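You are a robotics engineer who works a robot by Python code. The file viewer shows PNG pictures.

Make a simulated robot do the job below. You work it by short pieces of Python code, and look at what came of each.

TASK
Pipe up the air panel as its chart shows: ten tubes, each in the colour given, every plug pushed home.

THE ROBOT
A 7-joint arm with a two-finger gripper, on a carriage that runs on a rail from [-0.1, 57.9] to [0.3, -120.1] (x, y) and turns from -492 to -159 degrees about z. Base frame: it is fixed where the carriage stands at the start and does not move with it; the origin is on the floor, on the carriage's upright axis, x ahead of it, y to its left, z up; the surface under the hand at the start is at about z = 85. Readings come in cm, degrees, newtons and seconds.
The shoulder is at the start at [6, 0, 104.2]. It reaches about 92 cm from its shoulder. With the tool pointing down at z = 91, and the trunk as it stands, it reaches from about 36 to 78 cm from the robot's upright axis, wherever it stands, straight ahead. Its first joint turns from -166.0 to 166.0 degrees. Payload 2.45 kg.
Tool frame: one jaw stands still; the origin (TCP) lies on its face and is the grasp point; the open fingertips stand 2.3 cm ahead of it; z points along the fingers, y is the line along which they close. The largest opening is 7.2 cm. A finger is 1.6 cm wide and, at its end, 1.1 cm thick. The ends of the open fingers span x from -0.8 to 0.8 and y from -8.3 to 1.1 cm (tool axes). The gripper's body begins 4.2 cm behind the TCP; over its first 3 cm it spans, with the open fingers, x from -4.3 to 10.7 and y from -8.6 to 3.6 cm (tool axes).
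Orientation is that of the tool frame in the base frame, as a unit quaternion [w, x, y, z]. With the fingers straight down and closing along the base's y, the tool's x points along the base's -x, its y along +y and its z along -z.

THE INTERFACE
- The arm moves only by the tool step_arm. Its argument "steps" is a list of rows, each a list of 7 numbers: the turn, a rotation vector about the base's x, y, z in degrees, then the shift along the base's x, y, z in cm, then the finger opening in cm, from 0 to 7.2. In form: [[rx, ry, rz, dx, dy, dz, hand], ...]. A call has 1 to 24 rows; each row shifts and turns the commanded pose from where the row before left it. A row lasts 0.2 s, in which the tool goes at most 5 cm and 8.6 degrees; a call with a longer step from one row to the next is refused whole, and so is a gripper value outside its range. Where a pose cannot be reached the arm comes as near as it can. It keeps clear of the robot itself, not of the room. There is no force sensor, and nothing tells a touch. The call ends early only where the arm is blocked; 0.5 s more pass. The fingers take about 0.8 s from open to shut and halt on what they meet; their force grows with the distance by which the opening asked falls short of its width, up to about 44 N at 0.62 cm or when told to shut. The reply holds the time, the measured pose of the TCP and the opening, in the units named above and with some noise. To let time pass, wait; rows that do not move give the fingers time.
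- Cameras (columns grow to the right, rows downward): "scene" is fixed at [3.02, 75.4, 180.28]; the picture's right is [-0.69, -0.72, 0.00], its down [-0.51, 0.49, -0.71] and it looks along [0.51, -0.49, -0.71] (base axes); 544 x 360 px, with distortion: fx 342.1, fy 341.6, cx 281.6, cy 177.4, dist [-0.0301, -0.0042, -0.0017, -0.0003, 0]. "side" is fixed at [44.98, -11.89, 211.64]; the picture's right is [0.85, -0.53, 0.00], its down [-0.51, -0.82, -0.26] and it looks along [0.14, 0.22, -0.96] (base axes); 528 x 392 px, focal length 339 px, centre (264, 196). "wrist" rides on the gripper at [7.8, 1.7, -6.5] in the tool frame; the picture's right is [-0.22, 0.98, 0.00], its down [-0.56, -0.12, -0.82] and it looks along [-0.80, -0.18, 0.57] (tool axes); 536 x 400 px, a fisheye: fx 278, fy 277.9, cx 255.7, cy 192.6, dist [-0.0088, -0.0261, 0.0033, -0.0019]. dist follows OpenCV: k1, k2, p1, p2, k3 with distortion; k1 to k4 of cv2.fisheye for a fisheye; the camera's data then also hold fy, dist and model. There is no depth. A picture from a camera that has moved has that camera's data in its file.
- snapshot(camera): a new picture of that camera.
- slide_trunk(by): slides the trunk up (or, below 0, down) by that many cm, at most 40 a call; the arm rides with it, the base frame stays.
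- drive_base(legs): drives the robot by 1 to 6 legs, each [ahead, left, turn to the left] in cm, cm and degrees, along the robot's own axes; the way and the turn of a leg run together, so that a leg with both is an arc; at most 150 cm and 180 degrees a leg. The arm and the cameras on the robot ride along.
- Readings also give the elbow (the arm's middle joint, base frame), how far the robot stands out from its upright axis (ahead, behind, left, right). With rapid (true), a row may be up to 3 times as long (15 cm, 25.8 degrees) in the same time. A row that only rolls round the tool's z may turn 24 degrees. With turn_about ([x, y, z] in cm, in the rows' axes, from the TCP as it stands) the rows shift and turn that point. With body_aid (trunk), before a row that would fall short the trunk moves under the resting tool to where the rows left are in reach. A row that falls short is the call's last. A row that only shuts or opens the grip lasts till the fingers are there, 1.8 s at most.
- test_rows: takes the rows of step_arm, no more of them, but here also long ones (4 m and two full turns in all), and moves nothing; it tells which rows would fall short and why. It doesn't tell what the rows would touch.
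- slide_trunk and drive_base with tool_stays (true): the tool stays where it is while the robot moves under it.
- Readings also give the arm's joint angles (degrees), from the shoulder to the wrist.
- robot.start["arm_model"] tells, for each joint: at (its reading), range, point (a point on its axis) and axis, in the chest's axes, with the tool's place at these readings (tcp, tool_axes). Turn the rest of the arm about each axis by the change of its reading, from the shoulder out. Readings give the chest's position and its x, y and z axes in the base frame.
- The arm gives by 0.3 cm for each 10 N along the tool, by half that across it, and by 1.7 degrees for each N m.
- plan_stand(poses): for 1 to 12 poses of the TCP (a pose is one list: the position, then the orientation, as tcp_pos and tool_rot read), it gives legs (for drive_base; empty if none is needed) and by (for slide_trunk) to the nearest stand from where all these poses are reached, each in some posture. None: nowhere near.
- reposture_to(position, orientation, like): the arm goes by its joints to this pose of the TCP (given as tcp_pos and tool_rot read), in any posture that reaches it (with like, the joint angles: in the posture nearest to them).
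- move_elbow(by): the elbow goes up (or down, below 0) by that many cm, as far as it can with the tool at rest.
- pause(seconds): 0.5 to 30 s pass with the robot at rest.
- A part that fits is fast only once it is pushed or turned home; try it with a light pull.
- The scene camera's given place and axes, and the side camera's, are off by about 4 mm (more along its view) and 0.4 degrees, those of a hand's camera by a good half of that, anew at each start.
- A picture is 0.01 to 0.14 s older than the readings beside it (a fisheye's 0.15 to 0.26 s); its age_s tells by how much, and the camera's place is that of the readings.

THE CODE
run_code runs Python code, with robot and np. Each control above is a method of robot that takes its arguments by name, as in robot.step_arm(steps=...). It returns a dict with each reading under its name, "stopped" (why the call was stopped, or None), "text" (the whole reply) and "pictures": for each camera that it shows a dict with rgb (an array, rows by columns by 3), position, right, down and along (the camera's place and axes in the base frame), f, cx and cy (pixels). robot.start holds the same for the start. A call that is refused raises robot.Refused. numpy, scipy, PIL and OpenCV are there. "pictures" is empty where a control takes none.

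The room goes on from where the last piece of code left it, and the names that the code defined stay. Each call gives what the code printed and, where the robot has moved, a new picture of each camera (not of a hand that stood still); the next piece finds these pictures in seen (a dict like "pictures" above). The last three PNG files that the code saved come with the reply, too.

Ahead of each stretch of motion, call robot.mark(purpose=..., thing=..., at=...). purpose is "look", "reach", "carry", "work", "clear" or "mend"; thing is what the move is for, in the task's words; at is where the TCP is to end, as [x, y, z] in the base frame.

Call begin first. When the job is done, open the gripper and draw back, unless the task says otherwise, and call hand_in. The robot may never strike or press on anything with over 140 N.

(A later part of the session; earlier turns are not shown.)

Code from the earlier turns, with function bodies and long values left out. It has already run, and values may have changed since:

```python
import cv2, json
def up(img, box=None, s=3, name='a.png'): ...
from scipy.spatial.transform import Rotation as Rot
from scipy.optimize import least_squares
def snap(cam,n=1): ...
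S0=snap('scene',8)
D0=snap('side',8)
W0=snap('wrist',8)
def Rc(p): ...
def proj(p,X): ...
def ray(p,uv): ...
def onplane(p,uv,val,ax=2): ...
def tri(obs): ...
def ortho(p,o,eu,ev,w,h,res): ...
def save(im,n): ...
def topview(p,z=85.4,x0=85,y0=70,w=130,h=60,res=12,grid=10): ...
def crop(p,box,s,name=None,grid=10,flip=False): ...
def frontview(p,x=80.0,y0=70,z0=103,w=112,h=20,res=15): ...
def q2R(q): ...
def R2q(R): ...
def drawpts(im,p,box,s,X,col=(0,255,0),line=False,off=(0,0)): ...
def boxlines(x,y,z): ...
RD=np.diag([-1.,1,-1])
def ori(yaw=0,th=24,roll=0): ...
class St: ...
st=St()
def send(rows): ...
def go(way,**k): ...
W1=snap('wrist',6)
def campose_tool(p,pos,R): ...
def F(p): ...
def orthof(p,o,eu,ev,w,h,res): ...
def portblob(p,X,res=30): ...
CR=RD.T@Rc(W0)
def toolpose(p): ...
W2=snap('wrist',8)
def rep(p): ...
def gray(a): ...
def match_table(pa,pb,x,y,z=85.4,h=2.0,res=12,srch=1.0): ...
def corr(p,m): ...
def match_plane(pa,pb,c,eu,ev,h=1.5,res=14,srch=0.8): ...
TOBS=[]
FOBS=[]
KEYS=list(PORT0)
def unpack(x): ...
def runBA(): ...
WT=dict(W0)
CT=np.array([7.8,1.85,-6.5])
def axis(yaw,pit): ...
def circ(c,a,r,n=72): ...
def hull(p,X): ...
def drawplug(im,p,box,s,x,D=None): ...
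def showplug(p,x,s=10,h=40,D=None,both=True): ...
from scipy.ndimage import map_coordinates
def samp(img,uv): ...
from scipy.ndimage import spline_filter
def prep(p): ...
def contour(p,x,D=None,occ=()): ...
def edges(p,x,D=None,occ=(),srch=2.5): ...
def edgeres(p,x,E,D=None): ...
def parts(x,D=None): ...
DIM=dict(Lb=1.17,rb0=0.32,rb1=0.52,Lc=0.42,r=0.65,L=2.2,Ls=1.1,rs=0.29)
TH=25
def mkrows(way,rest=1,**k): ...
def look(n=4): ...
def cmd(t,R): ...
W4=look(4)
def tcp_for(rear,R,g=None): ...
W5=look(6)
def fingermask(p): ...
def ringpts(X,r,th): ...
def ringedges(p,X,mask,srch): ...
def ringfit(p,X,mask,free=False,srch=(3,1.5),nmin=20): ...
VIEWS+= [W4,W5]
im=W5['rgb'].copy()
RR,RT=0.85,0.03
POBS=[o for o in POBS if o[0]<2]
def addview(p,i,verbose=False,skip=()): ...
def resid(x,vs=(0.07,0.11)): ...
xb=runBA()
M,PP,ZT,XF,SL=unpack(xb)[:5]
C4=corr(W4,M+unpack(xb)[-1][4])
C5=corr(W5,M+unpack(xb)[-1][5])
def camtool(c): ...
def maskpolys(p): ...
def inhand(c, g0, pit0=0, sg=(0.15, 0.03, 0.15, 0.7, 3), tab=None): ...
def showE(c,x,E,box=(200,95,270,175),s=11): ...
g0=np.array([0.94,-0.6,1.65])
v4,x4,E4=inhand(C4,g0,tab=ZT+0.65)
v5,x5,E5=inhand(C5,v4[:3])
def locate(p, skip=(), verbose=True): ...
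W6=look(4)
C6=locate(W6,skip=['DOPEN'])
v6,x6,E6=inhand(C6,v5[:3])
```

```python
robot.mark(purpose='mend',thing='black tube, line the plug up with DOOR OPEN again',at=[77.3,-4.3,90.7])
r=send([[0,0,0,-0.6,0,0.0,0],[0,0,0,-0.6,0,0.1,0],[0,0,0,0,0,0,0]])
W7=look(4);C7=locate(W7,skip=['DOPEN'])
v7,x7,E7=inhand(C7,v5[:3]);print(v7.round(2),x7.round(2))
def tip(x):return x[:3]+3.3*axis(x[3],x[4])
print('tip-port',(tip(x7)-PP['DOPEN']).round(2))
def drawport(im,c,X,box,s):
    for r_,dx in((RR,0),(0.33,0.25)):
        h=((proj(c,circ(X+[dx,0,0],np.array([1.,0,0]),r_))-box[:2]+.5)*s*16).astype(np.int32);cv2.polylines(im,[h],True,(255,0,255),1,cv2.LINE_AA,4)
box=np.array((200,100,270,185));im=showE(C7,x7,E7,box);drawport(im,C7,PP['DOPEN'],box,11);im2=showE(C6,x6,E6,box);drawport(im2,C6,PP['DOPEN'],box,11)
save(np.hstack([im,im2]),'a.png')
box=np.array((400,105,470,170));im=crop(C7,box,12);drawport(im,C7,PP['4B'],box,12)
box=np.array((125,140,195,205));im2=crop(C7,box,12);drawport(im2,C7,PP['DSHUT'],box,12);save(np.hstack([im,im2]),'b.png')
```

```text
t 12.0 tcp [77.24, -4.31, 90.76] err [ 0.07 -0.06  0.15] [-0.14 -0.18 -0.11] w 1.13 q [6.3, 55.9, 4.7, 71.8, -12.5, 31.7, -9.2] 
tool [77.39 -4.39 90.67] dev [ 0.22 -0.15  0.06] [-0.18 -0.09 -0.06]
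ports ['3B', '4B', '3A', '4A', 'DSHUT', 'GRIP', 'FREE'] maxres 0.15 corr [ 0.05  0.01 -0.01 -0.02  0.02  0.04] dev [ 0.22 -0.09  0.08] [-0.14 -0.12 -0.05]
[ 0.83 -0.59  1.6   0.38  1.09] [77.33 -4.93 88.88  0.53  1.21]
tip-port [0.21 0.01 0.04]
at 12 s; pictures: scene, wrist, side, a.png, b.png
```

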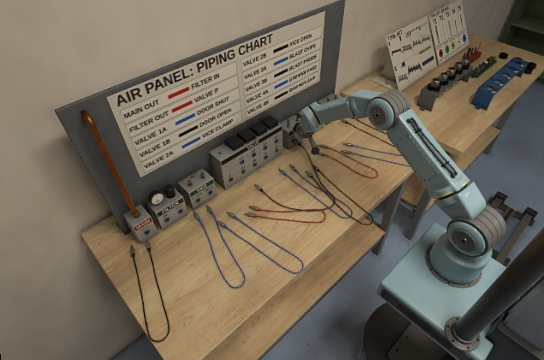

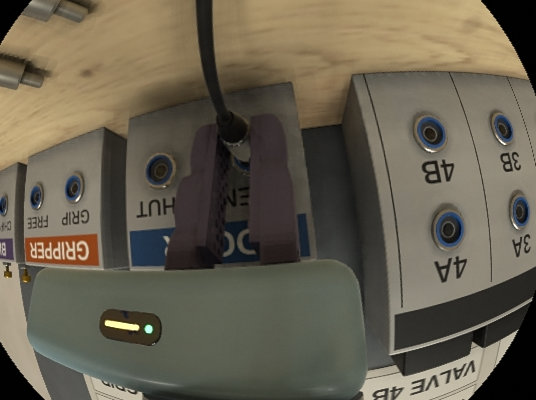

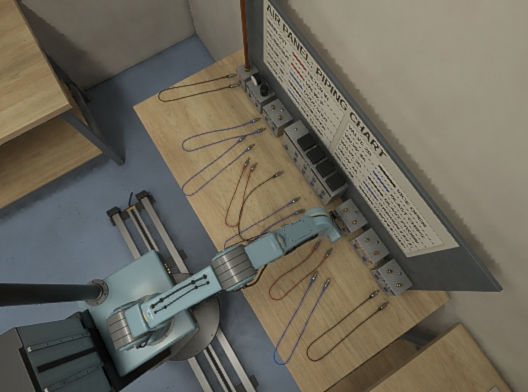

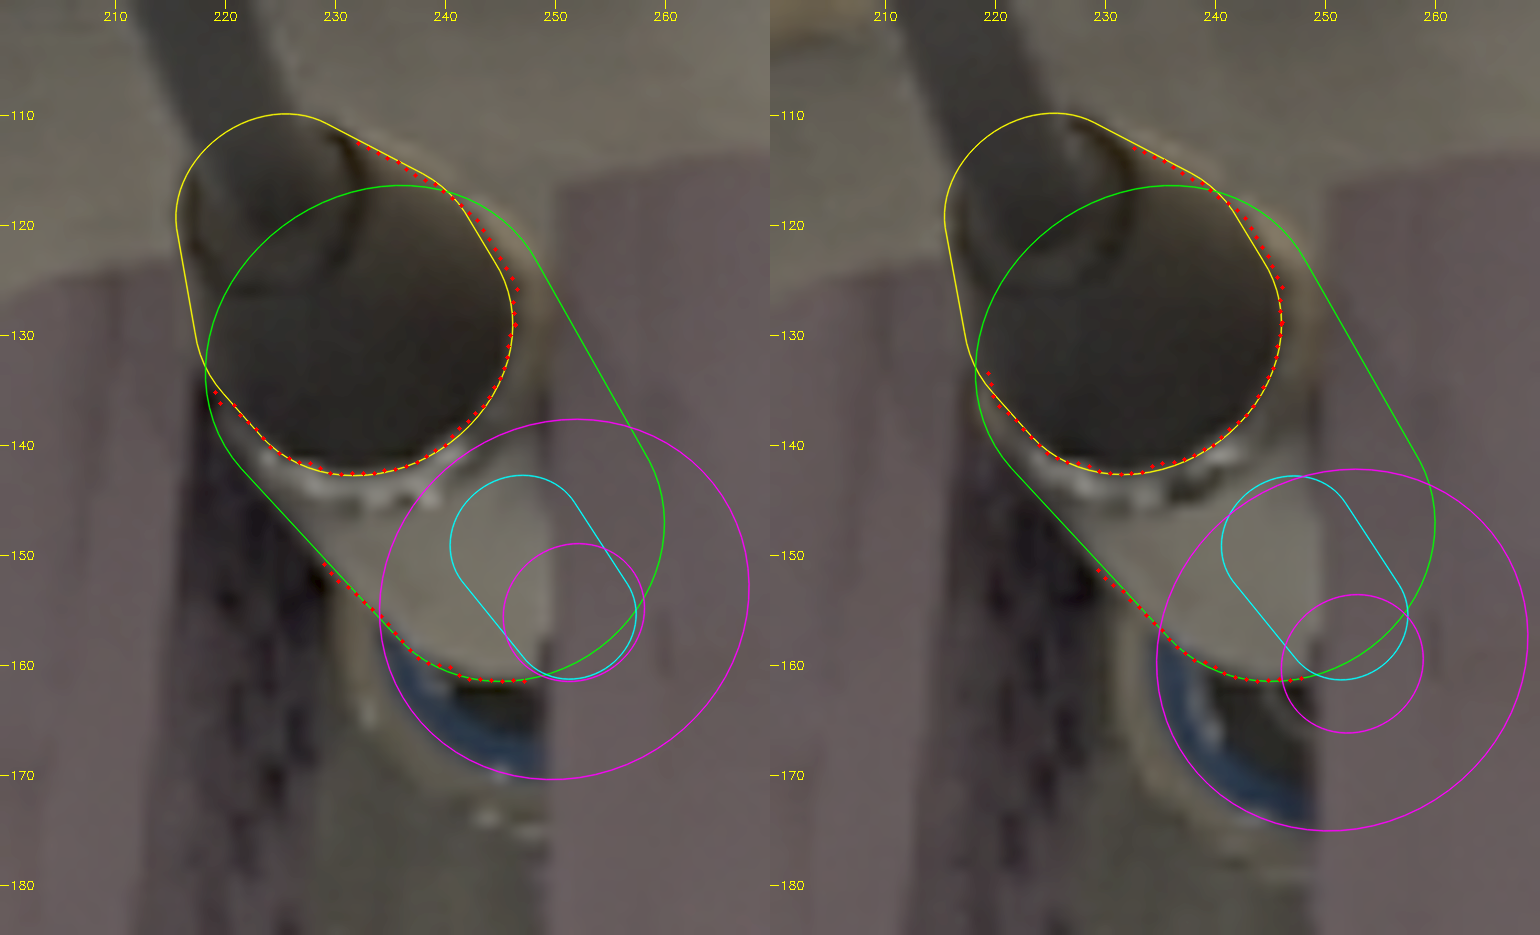

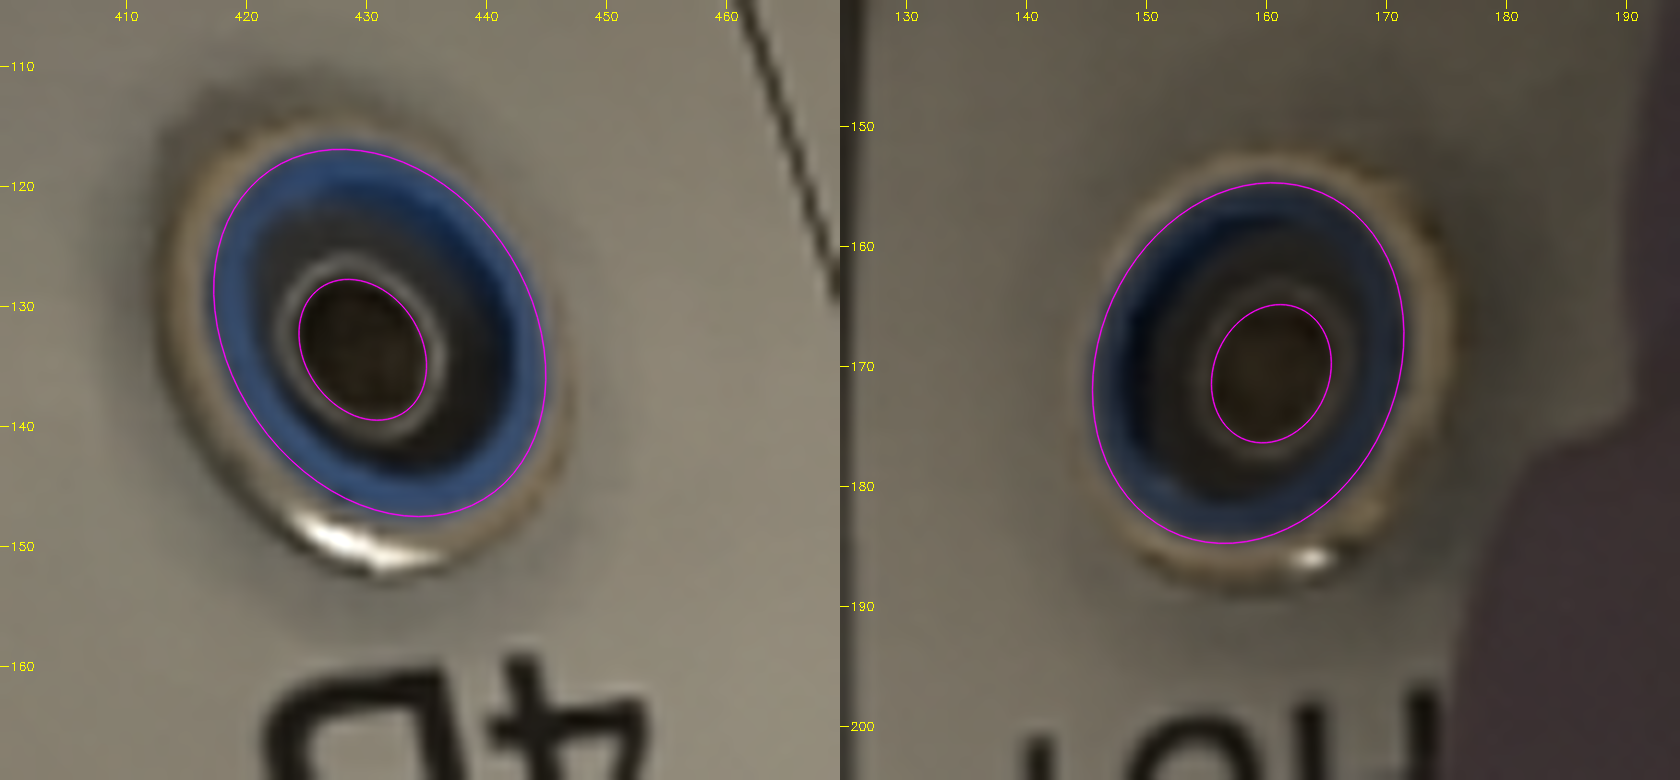

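```python
robot.mark(purpose='work',thing='black tube, push plug home in DOOR OPEN',at=[78.5,-4.3,90.7])
r=send([[0,0,0,0.4,0,0.02,0],[0,0,0,0.5,0,0.0,0],[0,0,0,0.5,0,0.0,0],[0,0,0,0,0,0,0]])
def check(k,g,n=4,show=True,name='a.png',**kw):
    p=look(n);c=locate(p,skip=[k]+list(DONE));v,x,E=inhand(c,g,**kw)
    print('grip',v.round(2),'plug',x.round(2),'tip-port',(tip(x)-PP[k]).round(2))
    box=np.array((200,100,270,185));im=showE(c,x,E,box,9);drawport(im,c,PP[k],box,9);im0=crop(c,box,9);im0=np.clip(255*(im0/255.)**0.6,0,255).astype(np.uint8)
    if show:save(np.hstack([im0,im]),name)
    return p,c,v,x
DONE=set()
W8,C8,v8,x8=check('DOPEN',v5[:3])
```

```text
t 12.9 tcp [78.3, -4.17, 90.69] err [-0.27  0.08  0.06] [ 0.02  0.4  -0.31] w 1.13 q [6.1, 57.5, 4.7, 67.8, -13.1, 35.1, -10.3] 
tool [78.25 -4.37 90.7 ] dev [-0.32 -0.12  0.07] [-0.03  0.47 -0.23]
ports ['3B', '4B', '4A', 'DSHUT', 'GRIP', 'FREE'] maxres 0.18 corr [ 0.   -0.02 -0.03  0.02 -0.02  0.07] dev [-0.35 -0.11  0.06] [ 0.04  0.48 -0.26]
grip [ 0.8  -0.6   1.63 -0.61  1.24] plug [78.17 -4.95 88.87 -0.67  0.76] tip-port [ 1.04 -0.09  0.  ]
at 13 s; pictures: scene, wrist, side, a.png
```

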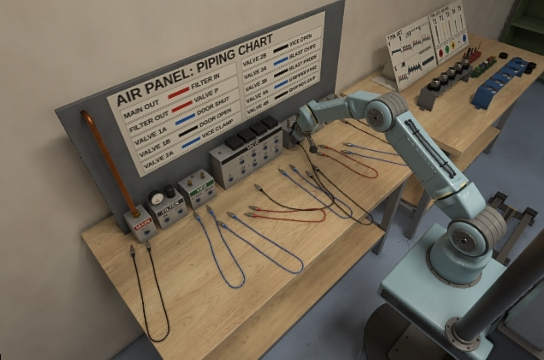

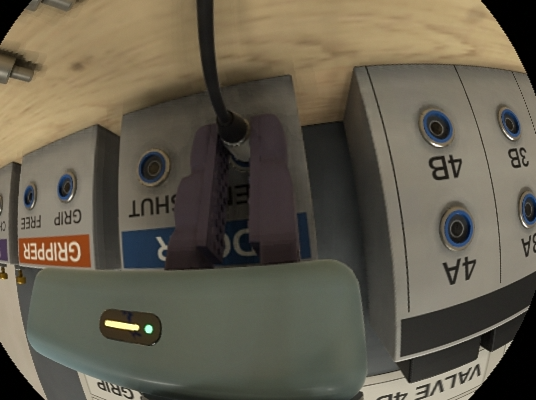

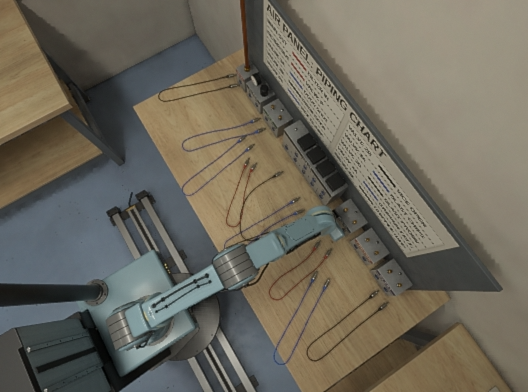

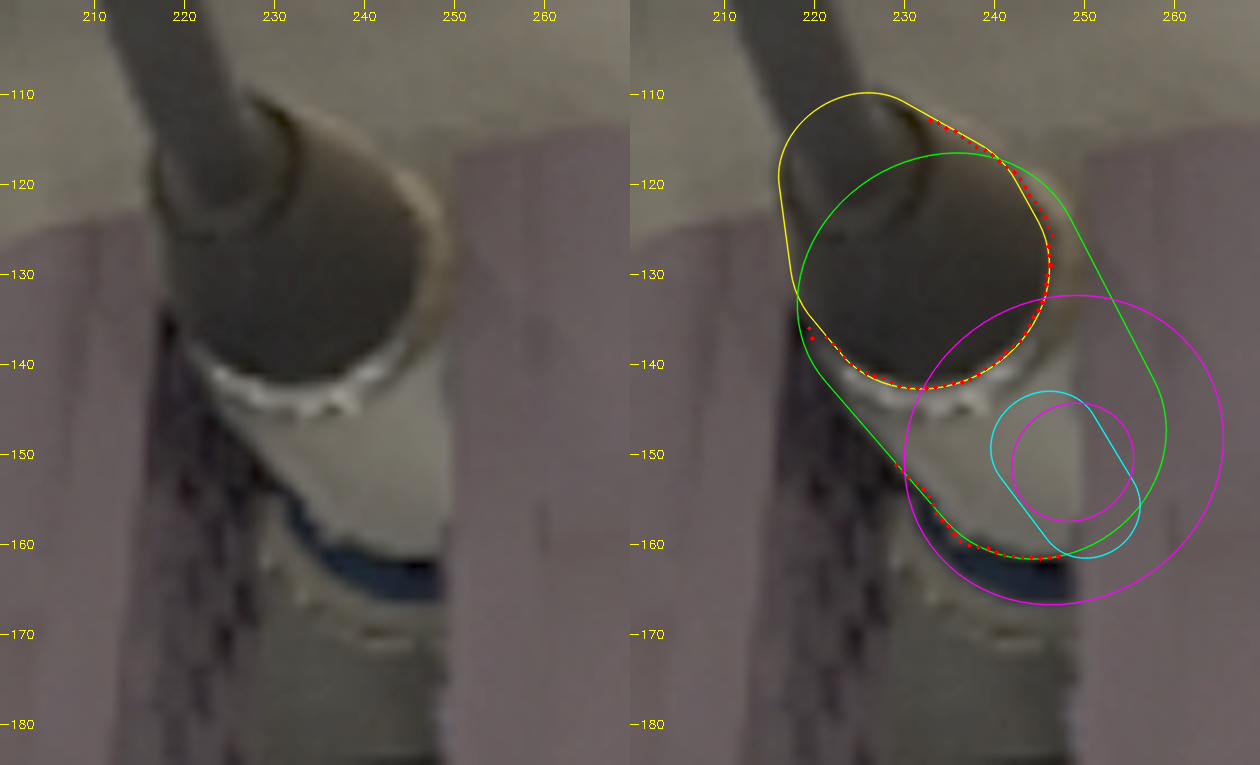

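```python
r=send([[0,0,0,0.3,0,0.0,0],[0,0,0,0.3,0,0.0,0],[0,0,0,0,0,0,0]])
W9,C9,v9,x9=check('DOPEN',v5[:3])
```

```text
t 13.6 tcp [78.67, -4.36, 90.75] err [-0.5  -0.11  0.12] [ 0.05  0.51 -0.42] w 1.13 q [6.0, 58.3, 4.6, 66.0, -13.4, 36.5, -10.6] 
tool [78.57 -4.25 90.85] dev [-0.6  -0.    0.22] [ 0.04  0.73 -0.44]
ports ['3B', '4B', '4A', 'DSHUT', 'GRIP', 'FREE'] maxres 0.16 corr [-0.1  -0.12  0.17  0.02  0.08 -0.04] dev [-0.47 -0.1   0.07] [ 0.02  0.75 -0.36]
grip [ 0.82 -0.59  1.61 -0.38  0.65] plug [78.61 -4.94 88.88 -0.54 -0.1 ] tip-port [ 1.49 -0.06 -0.03]
at 14 s; pictures: scene, wrist, side, a.png
```

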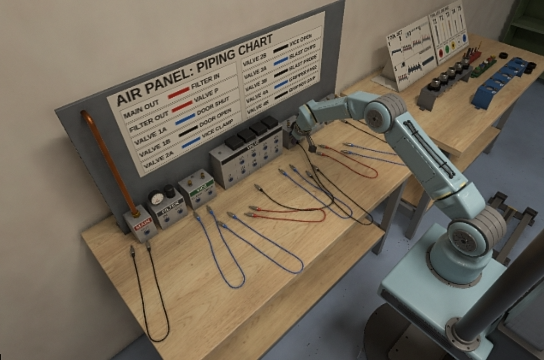

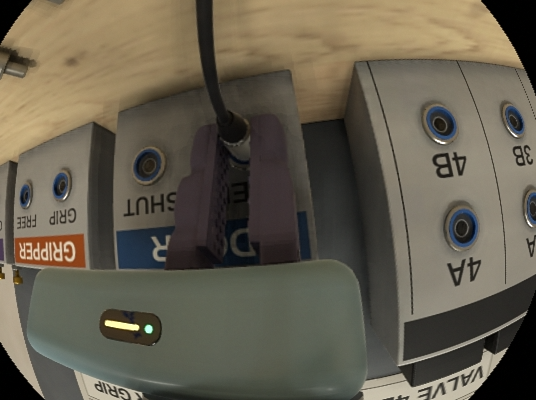

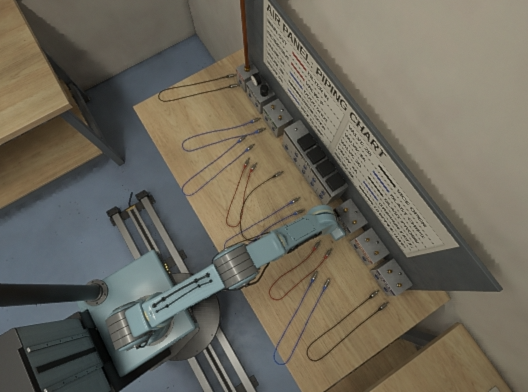

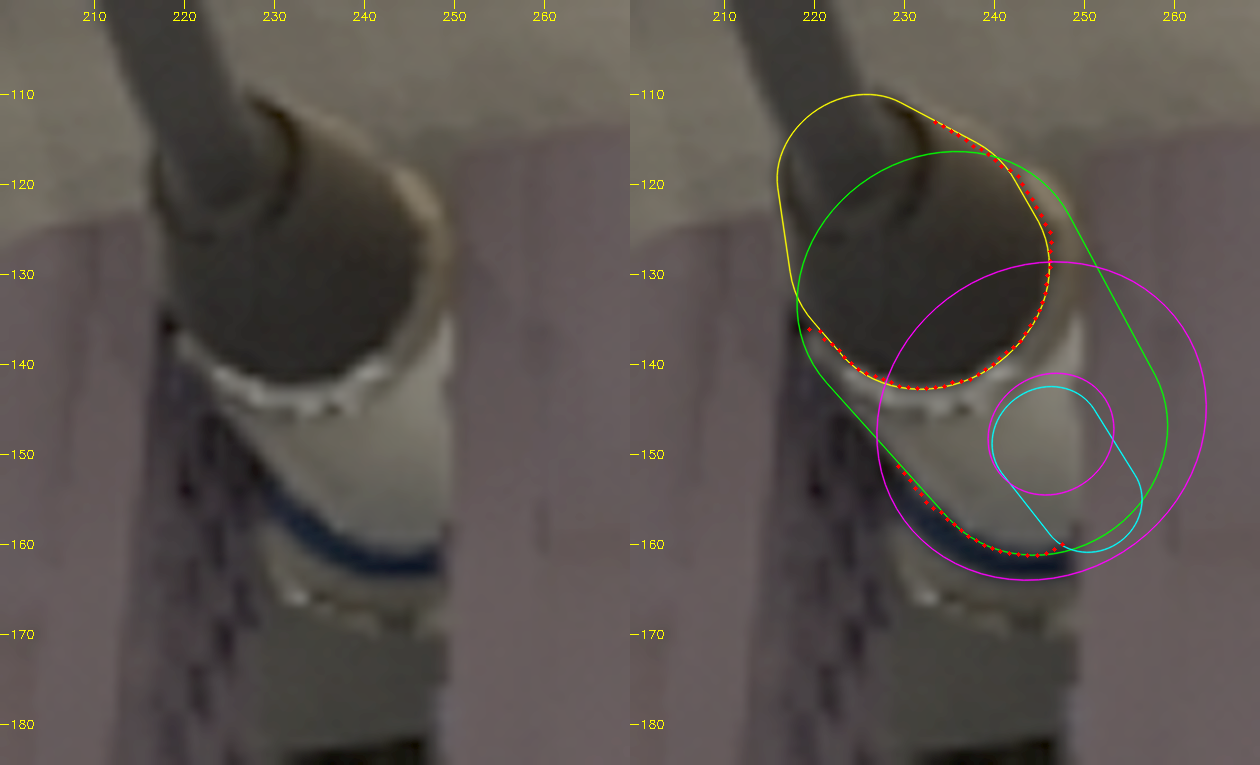

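```python
r=send([[0,0,0,0.35,0,0.0,0],[0,0,0,0,0,0,0]])
W10,C10,v10,x10=check('DOPEN',v5[:3])
```

```text
t 14.1 tcp [78.68, -4.36, 90.76] err [-0.84 -0.11  0.13] [ 0.14  0.87 -0.29] w 1.13 q [6.0, 58.6, 4.6, 65.4, -13.5, 37.4, -10.9] 
tool [78.72 -4.24 90.69] dev [-0.8   0.01  0.06] [ 0.14  1.05 -0.42]
ports ['3B', '4B', '4A', 'DSHUT', 'GRIP', 'FREE'] maxres 0.17 corr [-0.1   0.01  0.01 -0.05 -0.   -0.07] dev [-0.81 -0.1   0.08] [ 0.06  1.02 -0.42]
grip [ 0.83 -0.59  1.61 -0.8   0.5 ] plug [78.61 -4.94 88.9  -1.02 -0.52] tip-port [ 1.49 -0.09 -0.04]
at 14 s; pictures: scene, wrist, side, a.png
```

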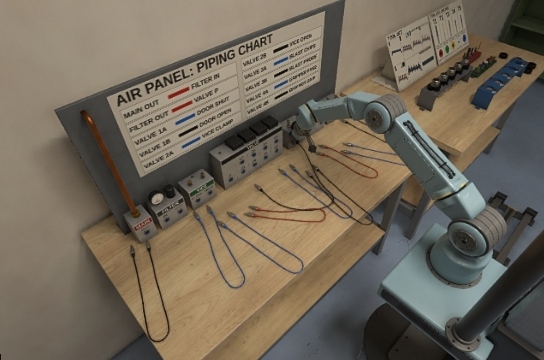

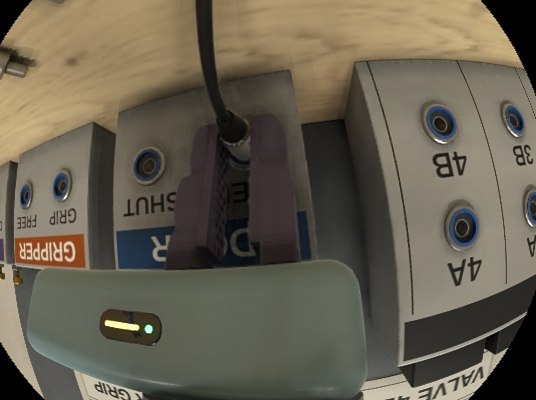

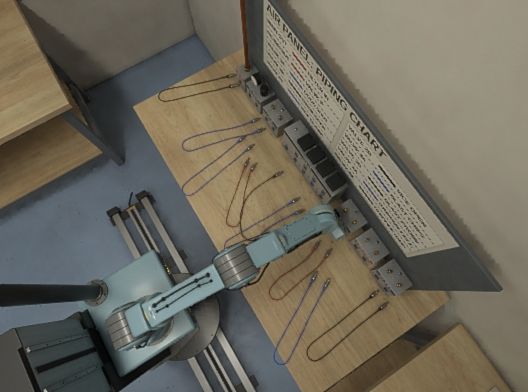

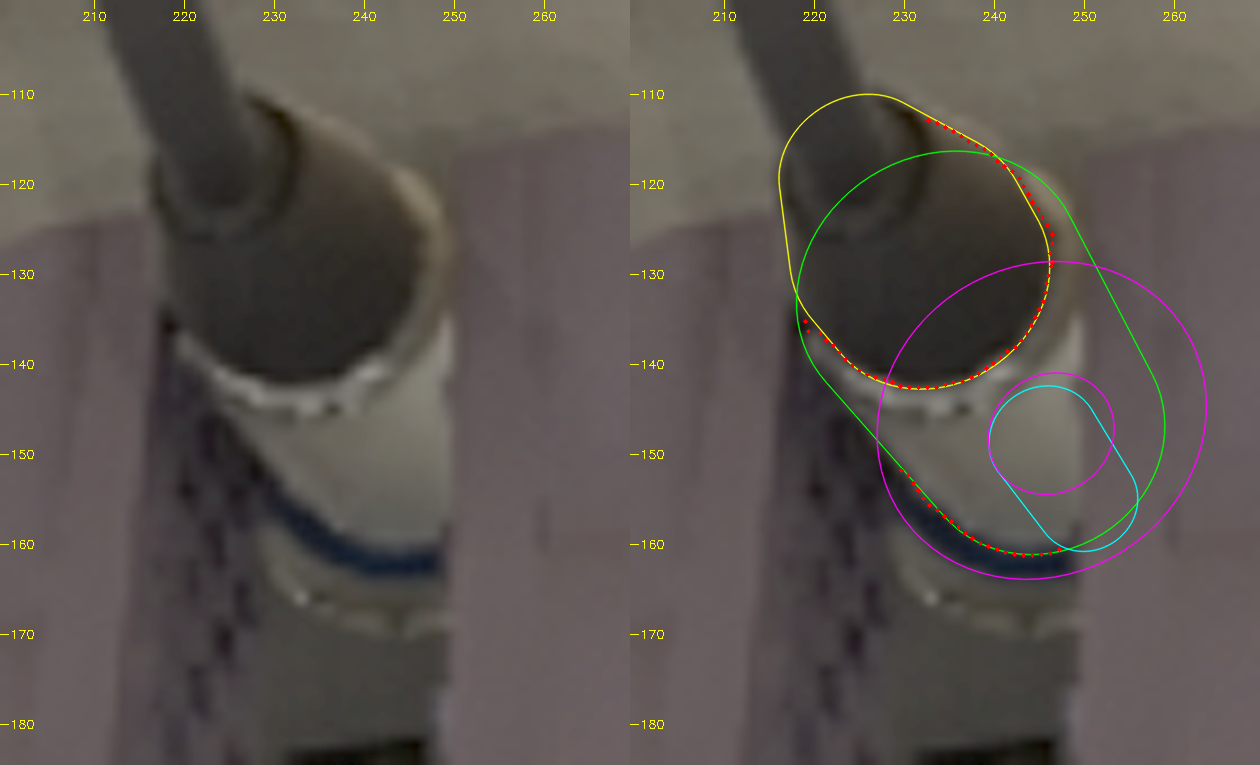

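```python
r=send([[0,0,0,-0.7,0,0.0,0],[0,0,0,-0.55,0,0.0,0],[0,0,0,0,0,0,0]])
W11,C11,v11,x11=check('DOPEN',v5[:3])
S=snap('scene',4);D=snap('side',4)
save(np.vstack([topview(S,z=87.6,x0=84,y0=45,w=80,h=50,res=16),topview(D,z=85.4,x0=84,y0=45,w=80,h=50,res=16)]),'b.png')
```

```text
t 14.8 tcp [78.55, -4.27, 90.66] err [ 0.28 -0.02  0.03] [-0.07 -0.65  0.14] w 1.13 q [6.2, 57.5, 4.9, 68.1, -12.9, 33.5, -10.1] 
tool [78.7  -4.39 90.79] dev [ 0.43 -0.14  0.16] [-0.08 -0.59  0.13]
ports ['3B', '4B', '4A', 'DSHUT', 'GRIP', 'FREE'] maxres 0.27 corr [ 0.02 -0.14 -0.01  0.1  -0.2   0.08] dev [ 0.39 -0.13  0.01] [-0.02 -0.48 -0.07]
grip [ 0.82 -0.59  1.61 -0.44  0.84] plug [78.62 -4.97 88.83 -0.3   1.32] tip-port [ 1.5  -0.09 -0.  ]
at 15 s; pictures: scene, wrist, side, a.png, b.png
```

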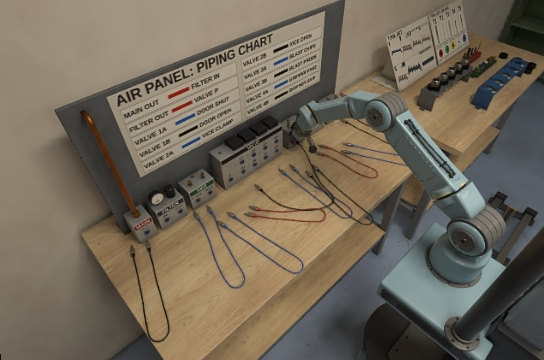

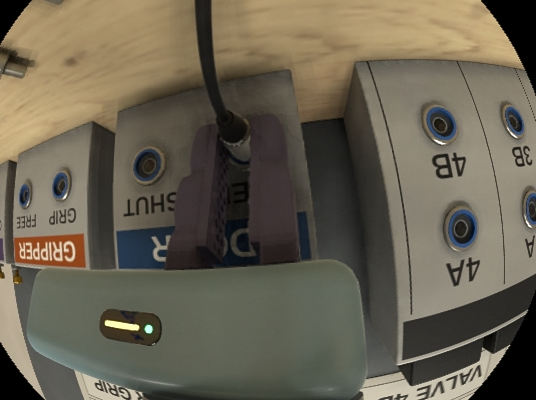

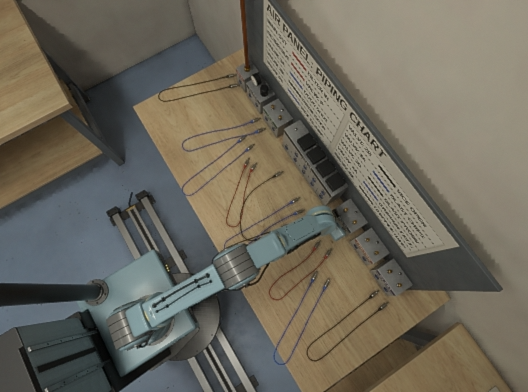

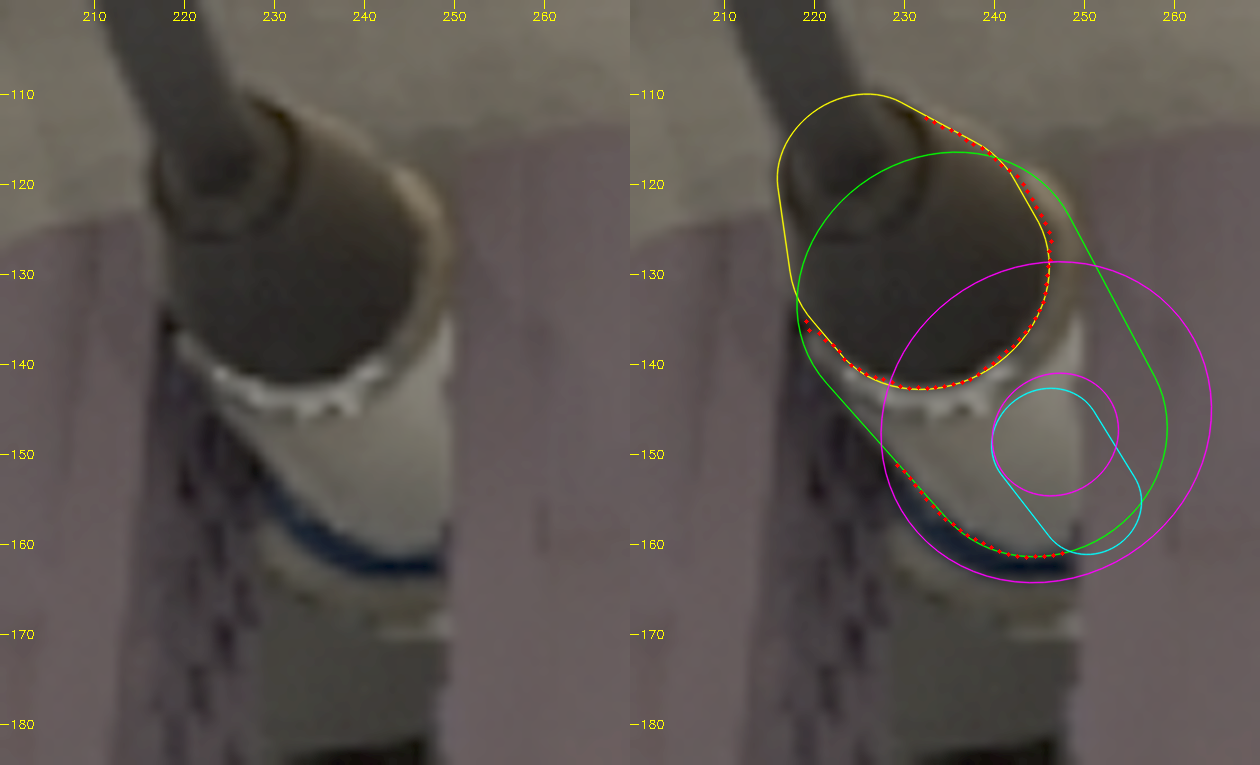

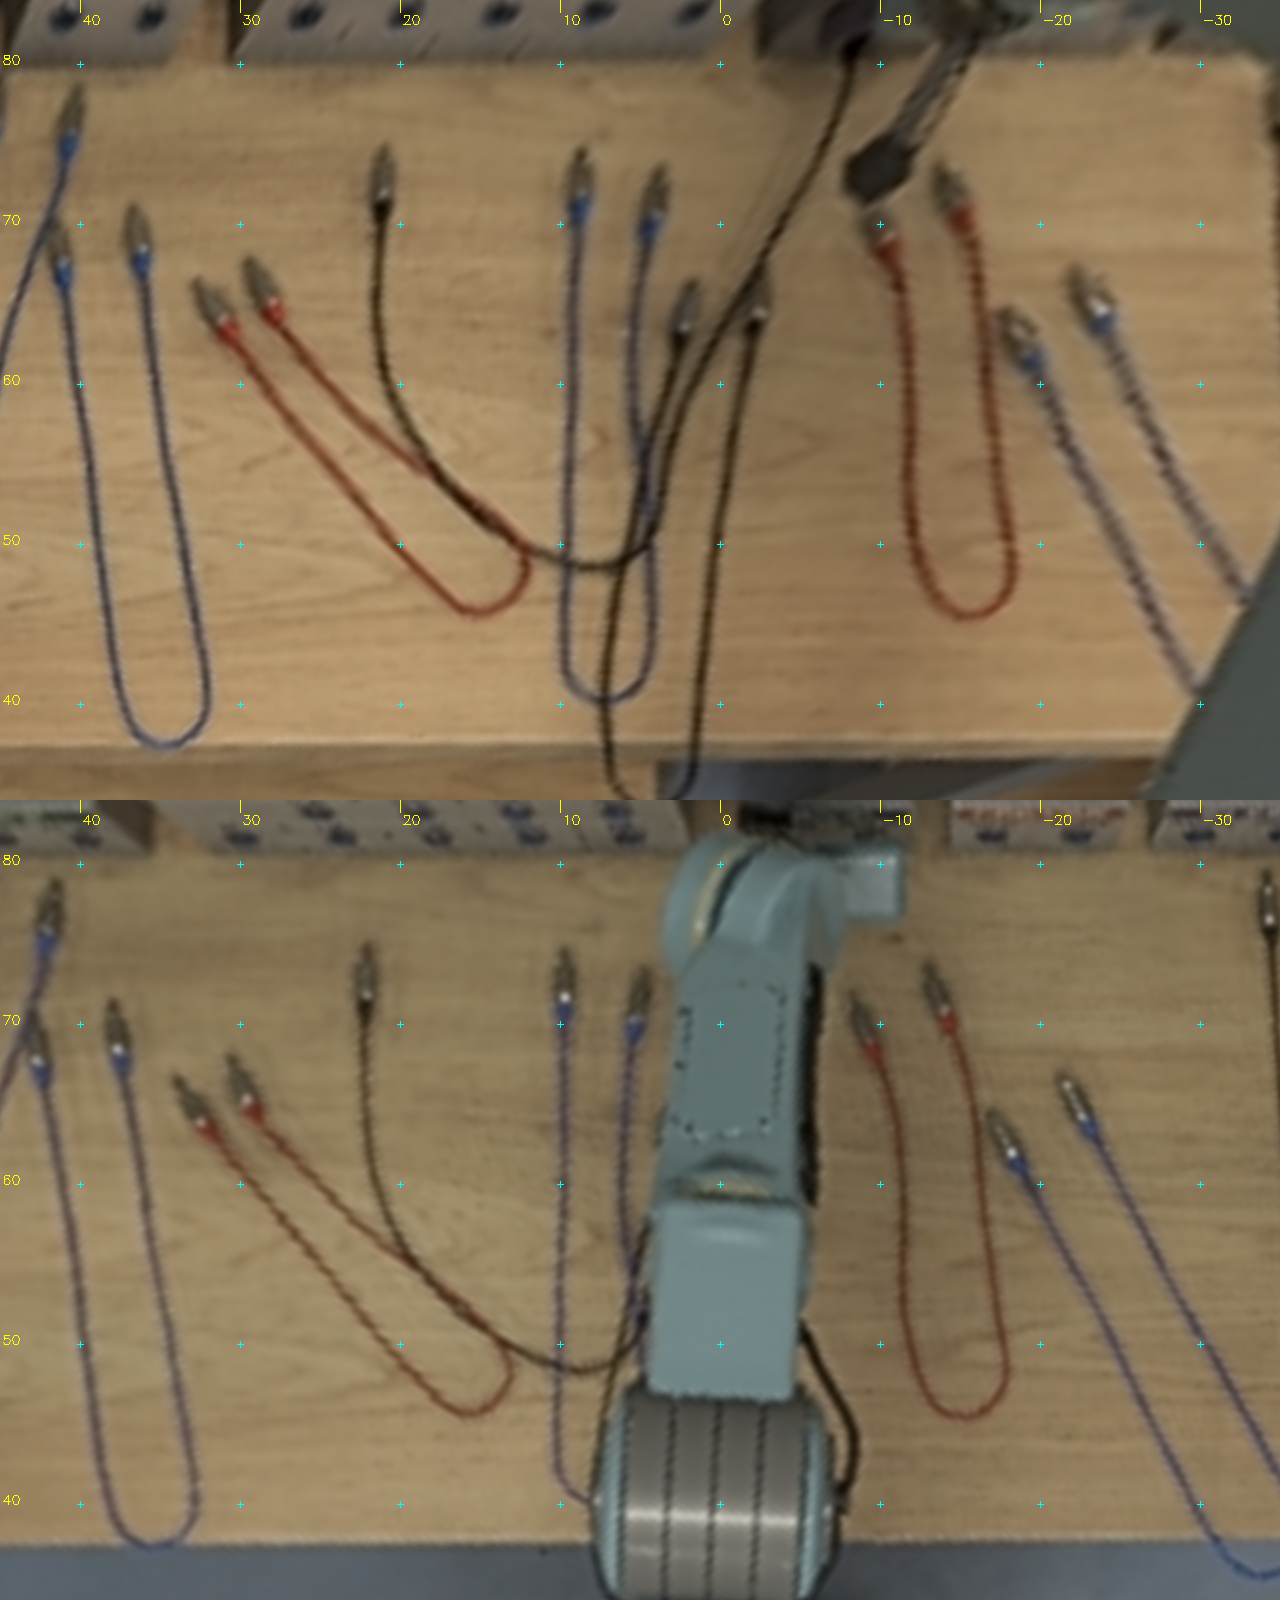

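```python
DONE.add('DOPEN');DIM['L']=2.15;DIM['Ls']=1.15
CW=[corr(VIEWS[i],M+unpack(xb)[-1][i]) for i in range(3)]
def calfixed(p,init):
    m=np.array(init,float)
    for it in range(3):
        c=corr(p,m);X=[];U=[]
        for k in KEYS:
            try:
                uv,rad=portblob(c,PP[k])
                if rad<1.2:X.append(PP[k]);U.append(uv)
            except Exception as e:pass
        n0=len(X)
        for (x_,y,ref) in [(71,21,1),(71,16.4,1),(71.5,9,1),(70.5,4.6,1),(64,2.3,1),(65,-2.2,1),(69,-9.8,1),(71,-14.7,1),(62,-19,1),(64,-23.3,1),(77,-35.3,0),(77,-40.3,0),(66,27.2,1),(64,31.3,1),(68,37,1),(76,41.5,1),(76,46.4,1),(47,-16,0),(47,-39.5,0),(52,18,0)]:
            cc=[x_,y,ZT+(0.6 if x_>60 else .2)];a=match_plane(CW[ref],c,cc,[0,-1,0],[-1,0,0],h=2.5,res=6,srch=1.5)
            if a and a[0]>0.6:X.append(cc);U.append(proj(c,a[1])[0])
        X=np.array(X);U=np.array(U)
        s=least_squares(lambda v:np.r_[((proj(corr(p,v),X)-U)/0.35).ravel(),v[:3]/[.4,.4,.8],v[3:]/0.5],m,loss='soft_l1');m=s.x
        print(n0,len(X),m.round(2),np.std(proj(corr(p,m),X)-U).round(2))
    return m
MS=calfixed(S0,[0,0,0,0.7,0.3,0]);MD=calfixed(D0,np.zeros(6))
save(np.vstack([topview(corr(S,MS),z=ZT+.6,x0=84,y0=75,w=120,h=50,res=14,grid=5),topview(corr(D,MD),z=ZT+.6,x0=84,y0=75,w=120,h=50,res=14,grid=5)]),'a.png')
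```

```text
19 24 [ 0.09 -1.83 -0.17 -0.33  0.28 -0.51] 1.29
17 21 [-0.25 -0.41 -1.9  -0.11  0.29 -0.59] 1.53
20 25 [-1.17  0.71 -1.05 -0.1   0.46 -0.55] 0.76
20 39 [-0.07  0.03  0.19 -0.22  0.18  0.03] 0.42
20 39 [-0.12  0.03  0.24 -0.22  0.2   0.03] 0.36
20 39 [-0.12  0.03  0.24 -0.21  0.2   0.03] 0.37
at 15 s; pictures: a.png
```

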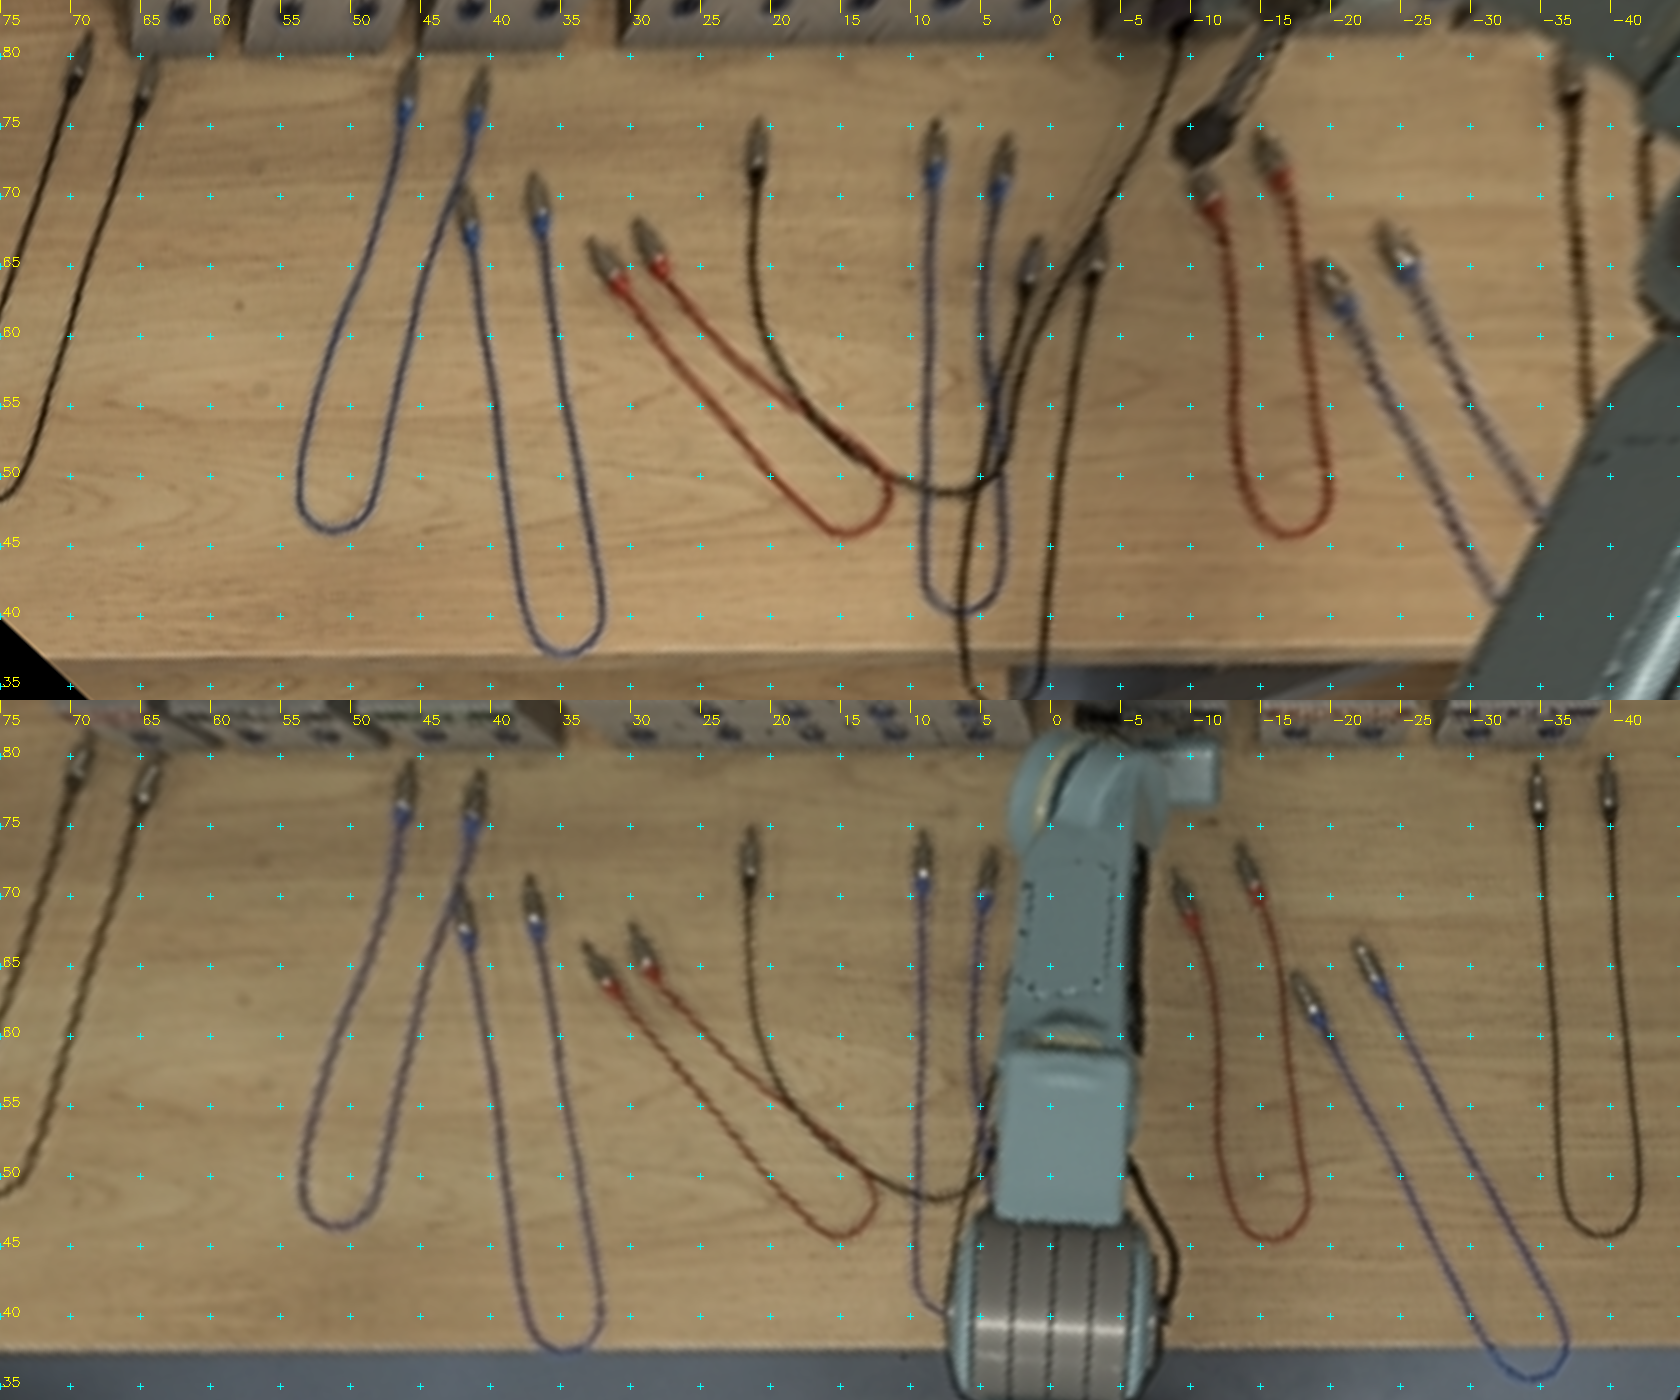

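```python
MS=calfixed(S0,[0,0,0,-0.8,0.3,0])
DEV=np.array([0.0,-0.1,0.12]);OPEN=2.6
GR=np.array([0.92,-0.6,1.62])
def spline(pts,n=6):
    # rounded polyline through way points (Chaikin), pts: list of (p,yaw,th)
    A=np.array([np.r_[p,y,t] for p,y,t in pts])
    for it in range(2):
        B=[A[0]]
        for i,(a,b) in enumerate(zip(A[:-1],A[1:])):
            if i>0:B.append(.75*a+.25*b)
            if i<len(A)-2:B.append(.25*a+.75*b)
        A=np.array(B+[A[-1]])
    return A[1:]
def yt(R):
    z=R[:,2];y=R[:,1];return np.degrees(np.arctan2(-y[0],y[1])),np.degrees(np.arccos(-z[2]))
def path(pts,w,**k):
    A=spline([(st.p,*yt(st.R))]+pts);return mkrows([(a[:3],ori(a[3],a[4]),w) for a in A],**k)
def hoverpose(x,h=4.0,back=1.2):
    R=ori(x[2],TH);return np.array([x[0],x[1],ZT+.65+h])-back*axis(x[2],0)-R@(GR+[0,-0.3,0])-DEV
def release(thing,w=OPEN):
    robot.mark(purpose='clear',thing=thing,at=[float(v) for v in st.p+[-2,0,4]])
    send([[0,0,0,0.25,0,0,0],[0,0,0,0,0,0,w]])
def letgo_rows(w=OPEN): return [[0,0,0,0.25,0.0,0,w],[0,0,0,0,0,0,w]]
def sim(rows):
    p,R=st.p.copy(),st.R.copy()
    for a in rows:p=p+np.array(a[3:6]);R=Rot.from_rotvec(np.radians(a[:3])).as_matrix()@R
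    return p,R
def mark(purpose,thing,at):robot.mark(purpose=purpose,thing=thing,at=[round(float(v),1) for v in at])
def letgo(thing,w=OPEN):
    mark('clear',thing,st.p+[0.25,0,0]);return send([[0,0,0,0.25,0,0,0.0],[0,0,0,0,0,0,w]])
letgo('black tube, plug in DOOR OPEN')
xg=(71.3,21.4,-1);hp=hoverpose(xg)
mark('reach','black tube, plug for VALVE 1B',hp+[1.2,0,-4])
p0=st.p.copy()
rows=path([(p0+[-1.5,0.5,3.5],0,TH),(p0+[-4,3,6.5],0,TH),(hp+[0.5,-4,4.5],xg[2],TH),(hp,xg[2],TH)],OPEN)
print(len(rows));r=send(rows)
W=look(6);C=locate(W,skip=DONE)
```

```text
20 39 [-0.24  0.06  0.22 -0.67  0.04  0.17] 0.36
20 39 [ 0.14  0.21  0.06 -0.57 -0.16  0.22] 0.32
20 39 [ 0.04  0.27  0.1  -0.54 -0.13  0.24] 0.32
t 15.5 tcp [78.53, -4.24, 90.68] err [0.01 0.01 0.05] [0.01 0.04 0.27] w 2.67 q [6.3, 57.8, 4.9, 67.4, -13.1, 34.8, -10.7] 
11
t 18.0 tcp [70.14, 22.32, 91.39] err [-0.13 -0.1   0.12] [-0.05 -0.29  0.17] w 2.65 q [-27.3, 51.7, -9.7, 80.5, -12.7, 29.0, 20.5] 
tool [70.03 22.3  91.36] dev [-0.24 -0.12  0.09] [-0.07 -0.18  0.23]
ports ['CLAMP', 'VOPEN', 'P', '2B', '4B', '2A', '4A'] maxres 0.12 corr [ 0.   -0.12  0.17  0.03 -0.06 -0.07] dev [-0.09 -0.15 -0.07] [-0.13 -0.13  0.19]
at 18 s; pictures: scene, wrist, side
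```

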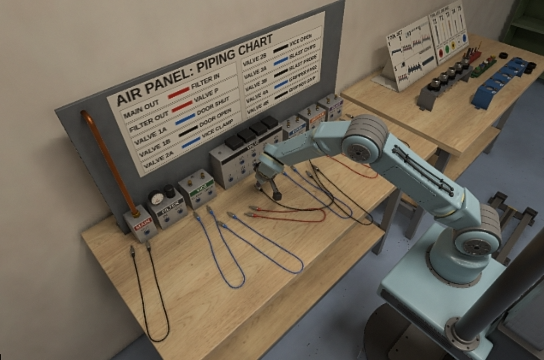

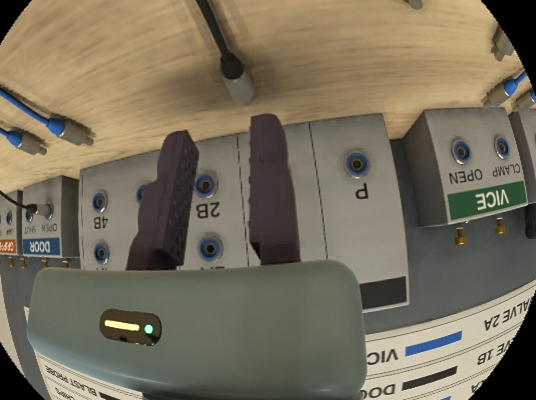

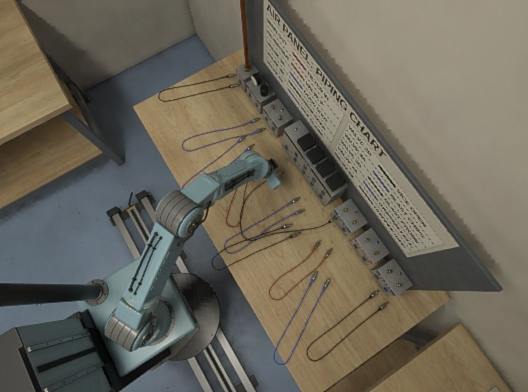

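```python
def feat(c,col):
    key='ft'+col
    if key not in c:
        I=F(c);r_,g_,b_=I[...,0],I[...,1],I[...,2];s=I.sum(2)+20
        metal=-(r_-b_)/s*400
        boot={'black':-np.sqrt(I.mean(2)+4)*16,'blue':(b_-r_)/s*160,'red':(r_-g_)/s*160}[col]
        c[key]=(spline_filter(metal,3),spline_filter(boot,3))
    return c[key]
def s1(img,uv):return map_coordinates(img,[uv[...,1],uv[...,0]],order=3,mode='nearest',prefilter=False)
def edges2(c,x,col,srch,mask=None):
    C_=contour(c,x);q=np.array([a[1] for a in C_]);n=np.array([a[2] for a in C_]);t=np.arange(-srch,srch+.01,.125);fm,fb=feat(c,col)
    uv=q[:,None]+t[None,:,None]*n[:,None];tg=np.stack([-n[:,1],n[:,0]],1)[:,None];N=n[:,None]
    gr=lambda im:np.mean([s1(im,uv-.7*N+k*tg)-s1(im,uv+.7*N+k*tg) for k in(-1,0,1)],0)
    isb=np.array([a[0]=='boot' for a in C_])[:,None];sc=np.where(isb,gr(fb),gr(fm))
    i=(sc*np.exp(-(t/srch)**2*.5)).argmax(1);j=np.arange(len(i));w=sc[j,i];e=q+t[i][:,None]*n;ok=(i>0)&(i<len(t)-1)&(w>2.5)
    if mask is not None:ii=e.round().astype(int).clip(0,[535,399]);ok&=mask[ii[:,1],ii[:,0]]==0
    return [(C_[k][0],e[k],n[k],min(1,w[k]/12)) for k in j if ok[k]]
def fitplug(c,guess,col,rng=(1.2,0.9,14),z=None,pit=1.5,show='a.png'):
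    z=ZT+.65 if z is None else z;fm,fb=feat(c,col);mask=fingermask(c)
    x0=np.array([guess[0],guess[1],z,guess[2],0.]);best=(-1e9,None)
    fm_=cv2.GaussianBlur(fm,(0,0),1);fb_=cv2.GaussianBlur(fb,(0,0),1)
    for dy in np.arange(-rng[2],rng[2]+.1,4):
        x=x0+[0,0,0,dy,0];C_=contour(c,x);q=np.array([a[1] for a in C_]);n=np.array([a[2] for a in C_]);isb=np.array([a[0]=='boot' for a in C_])
        X3=onplane(c,q,z)
        for dx in np.arange(-rng[0],rng[0]+.01,.1):
            for dyy in np.arange(-rng[1],rng[1]+.01,.1):
                u=proj(c,X3+[dx,dyy,0]);a=(u-1.5*n).round().astype(int).clip(0,[535,399]);b=(u+1.5*n).round().astype(int).clip(0,[535,399])
                sc=np.where(isb,np.clip(fb_[a[:,1],a[:,0]]-fb_[b[:,1],b[:,0]],-10,25),np.clip(fm_[a[:,1],a[:,0]]-fm_[b[:,1],b[:,0]],-10,12))*(mask[a[:,1],a[:,0]]==0)
                if sc.mean()>best[0]:best=(sc.mean(),x+[dx,dyy,0,0,0])
    x=best[1]
    for sr in(2.5,2,1.5):
        E=edges2(c,x,col,sr,mask);s=least_squares(lambda v:np.r_[edgeres(c,v,E)/.4,(v[2]-z)/.01,v[4]/pit],x,loss='soft_l1',x_scale=[1,1,1,20,20]);x=s.x
    print('plug',x.round(2),'score',round(best[0],1),'n',len(E),'rms',np.std(edgeres(c,x,E)).round(2))
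    if show:save(showplug(c,x,s=7,h=45),show)
    return x
x=fitplug(C,xg,'black')
```

```text
plug [71.46 21.51 85.54 -2.38  0.78] score 15.9 n 155 rms 0.35
at 18 s; pictures: a.png
```

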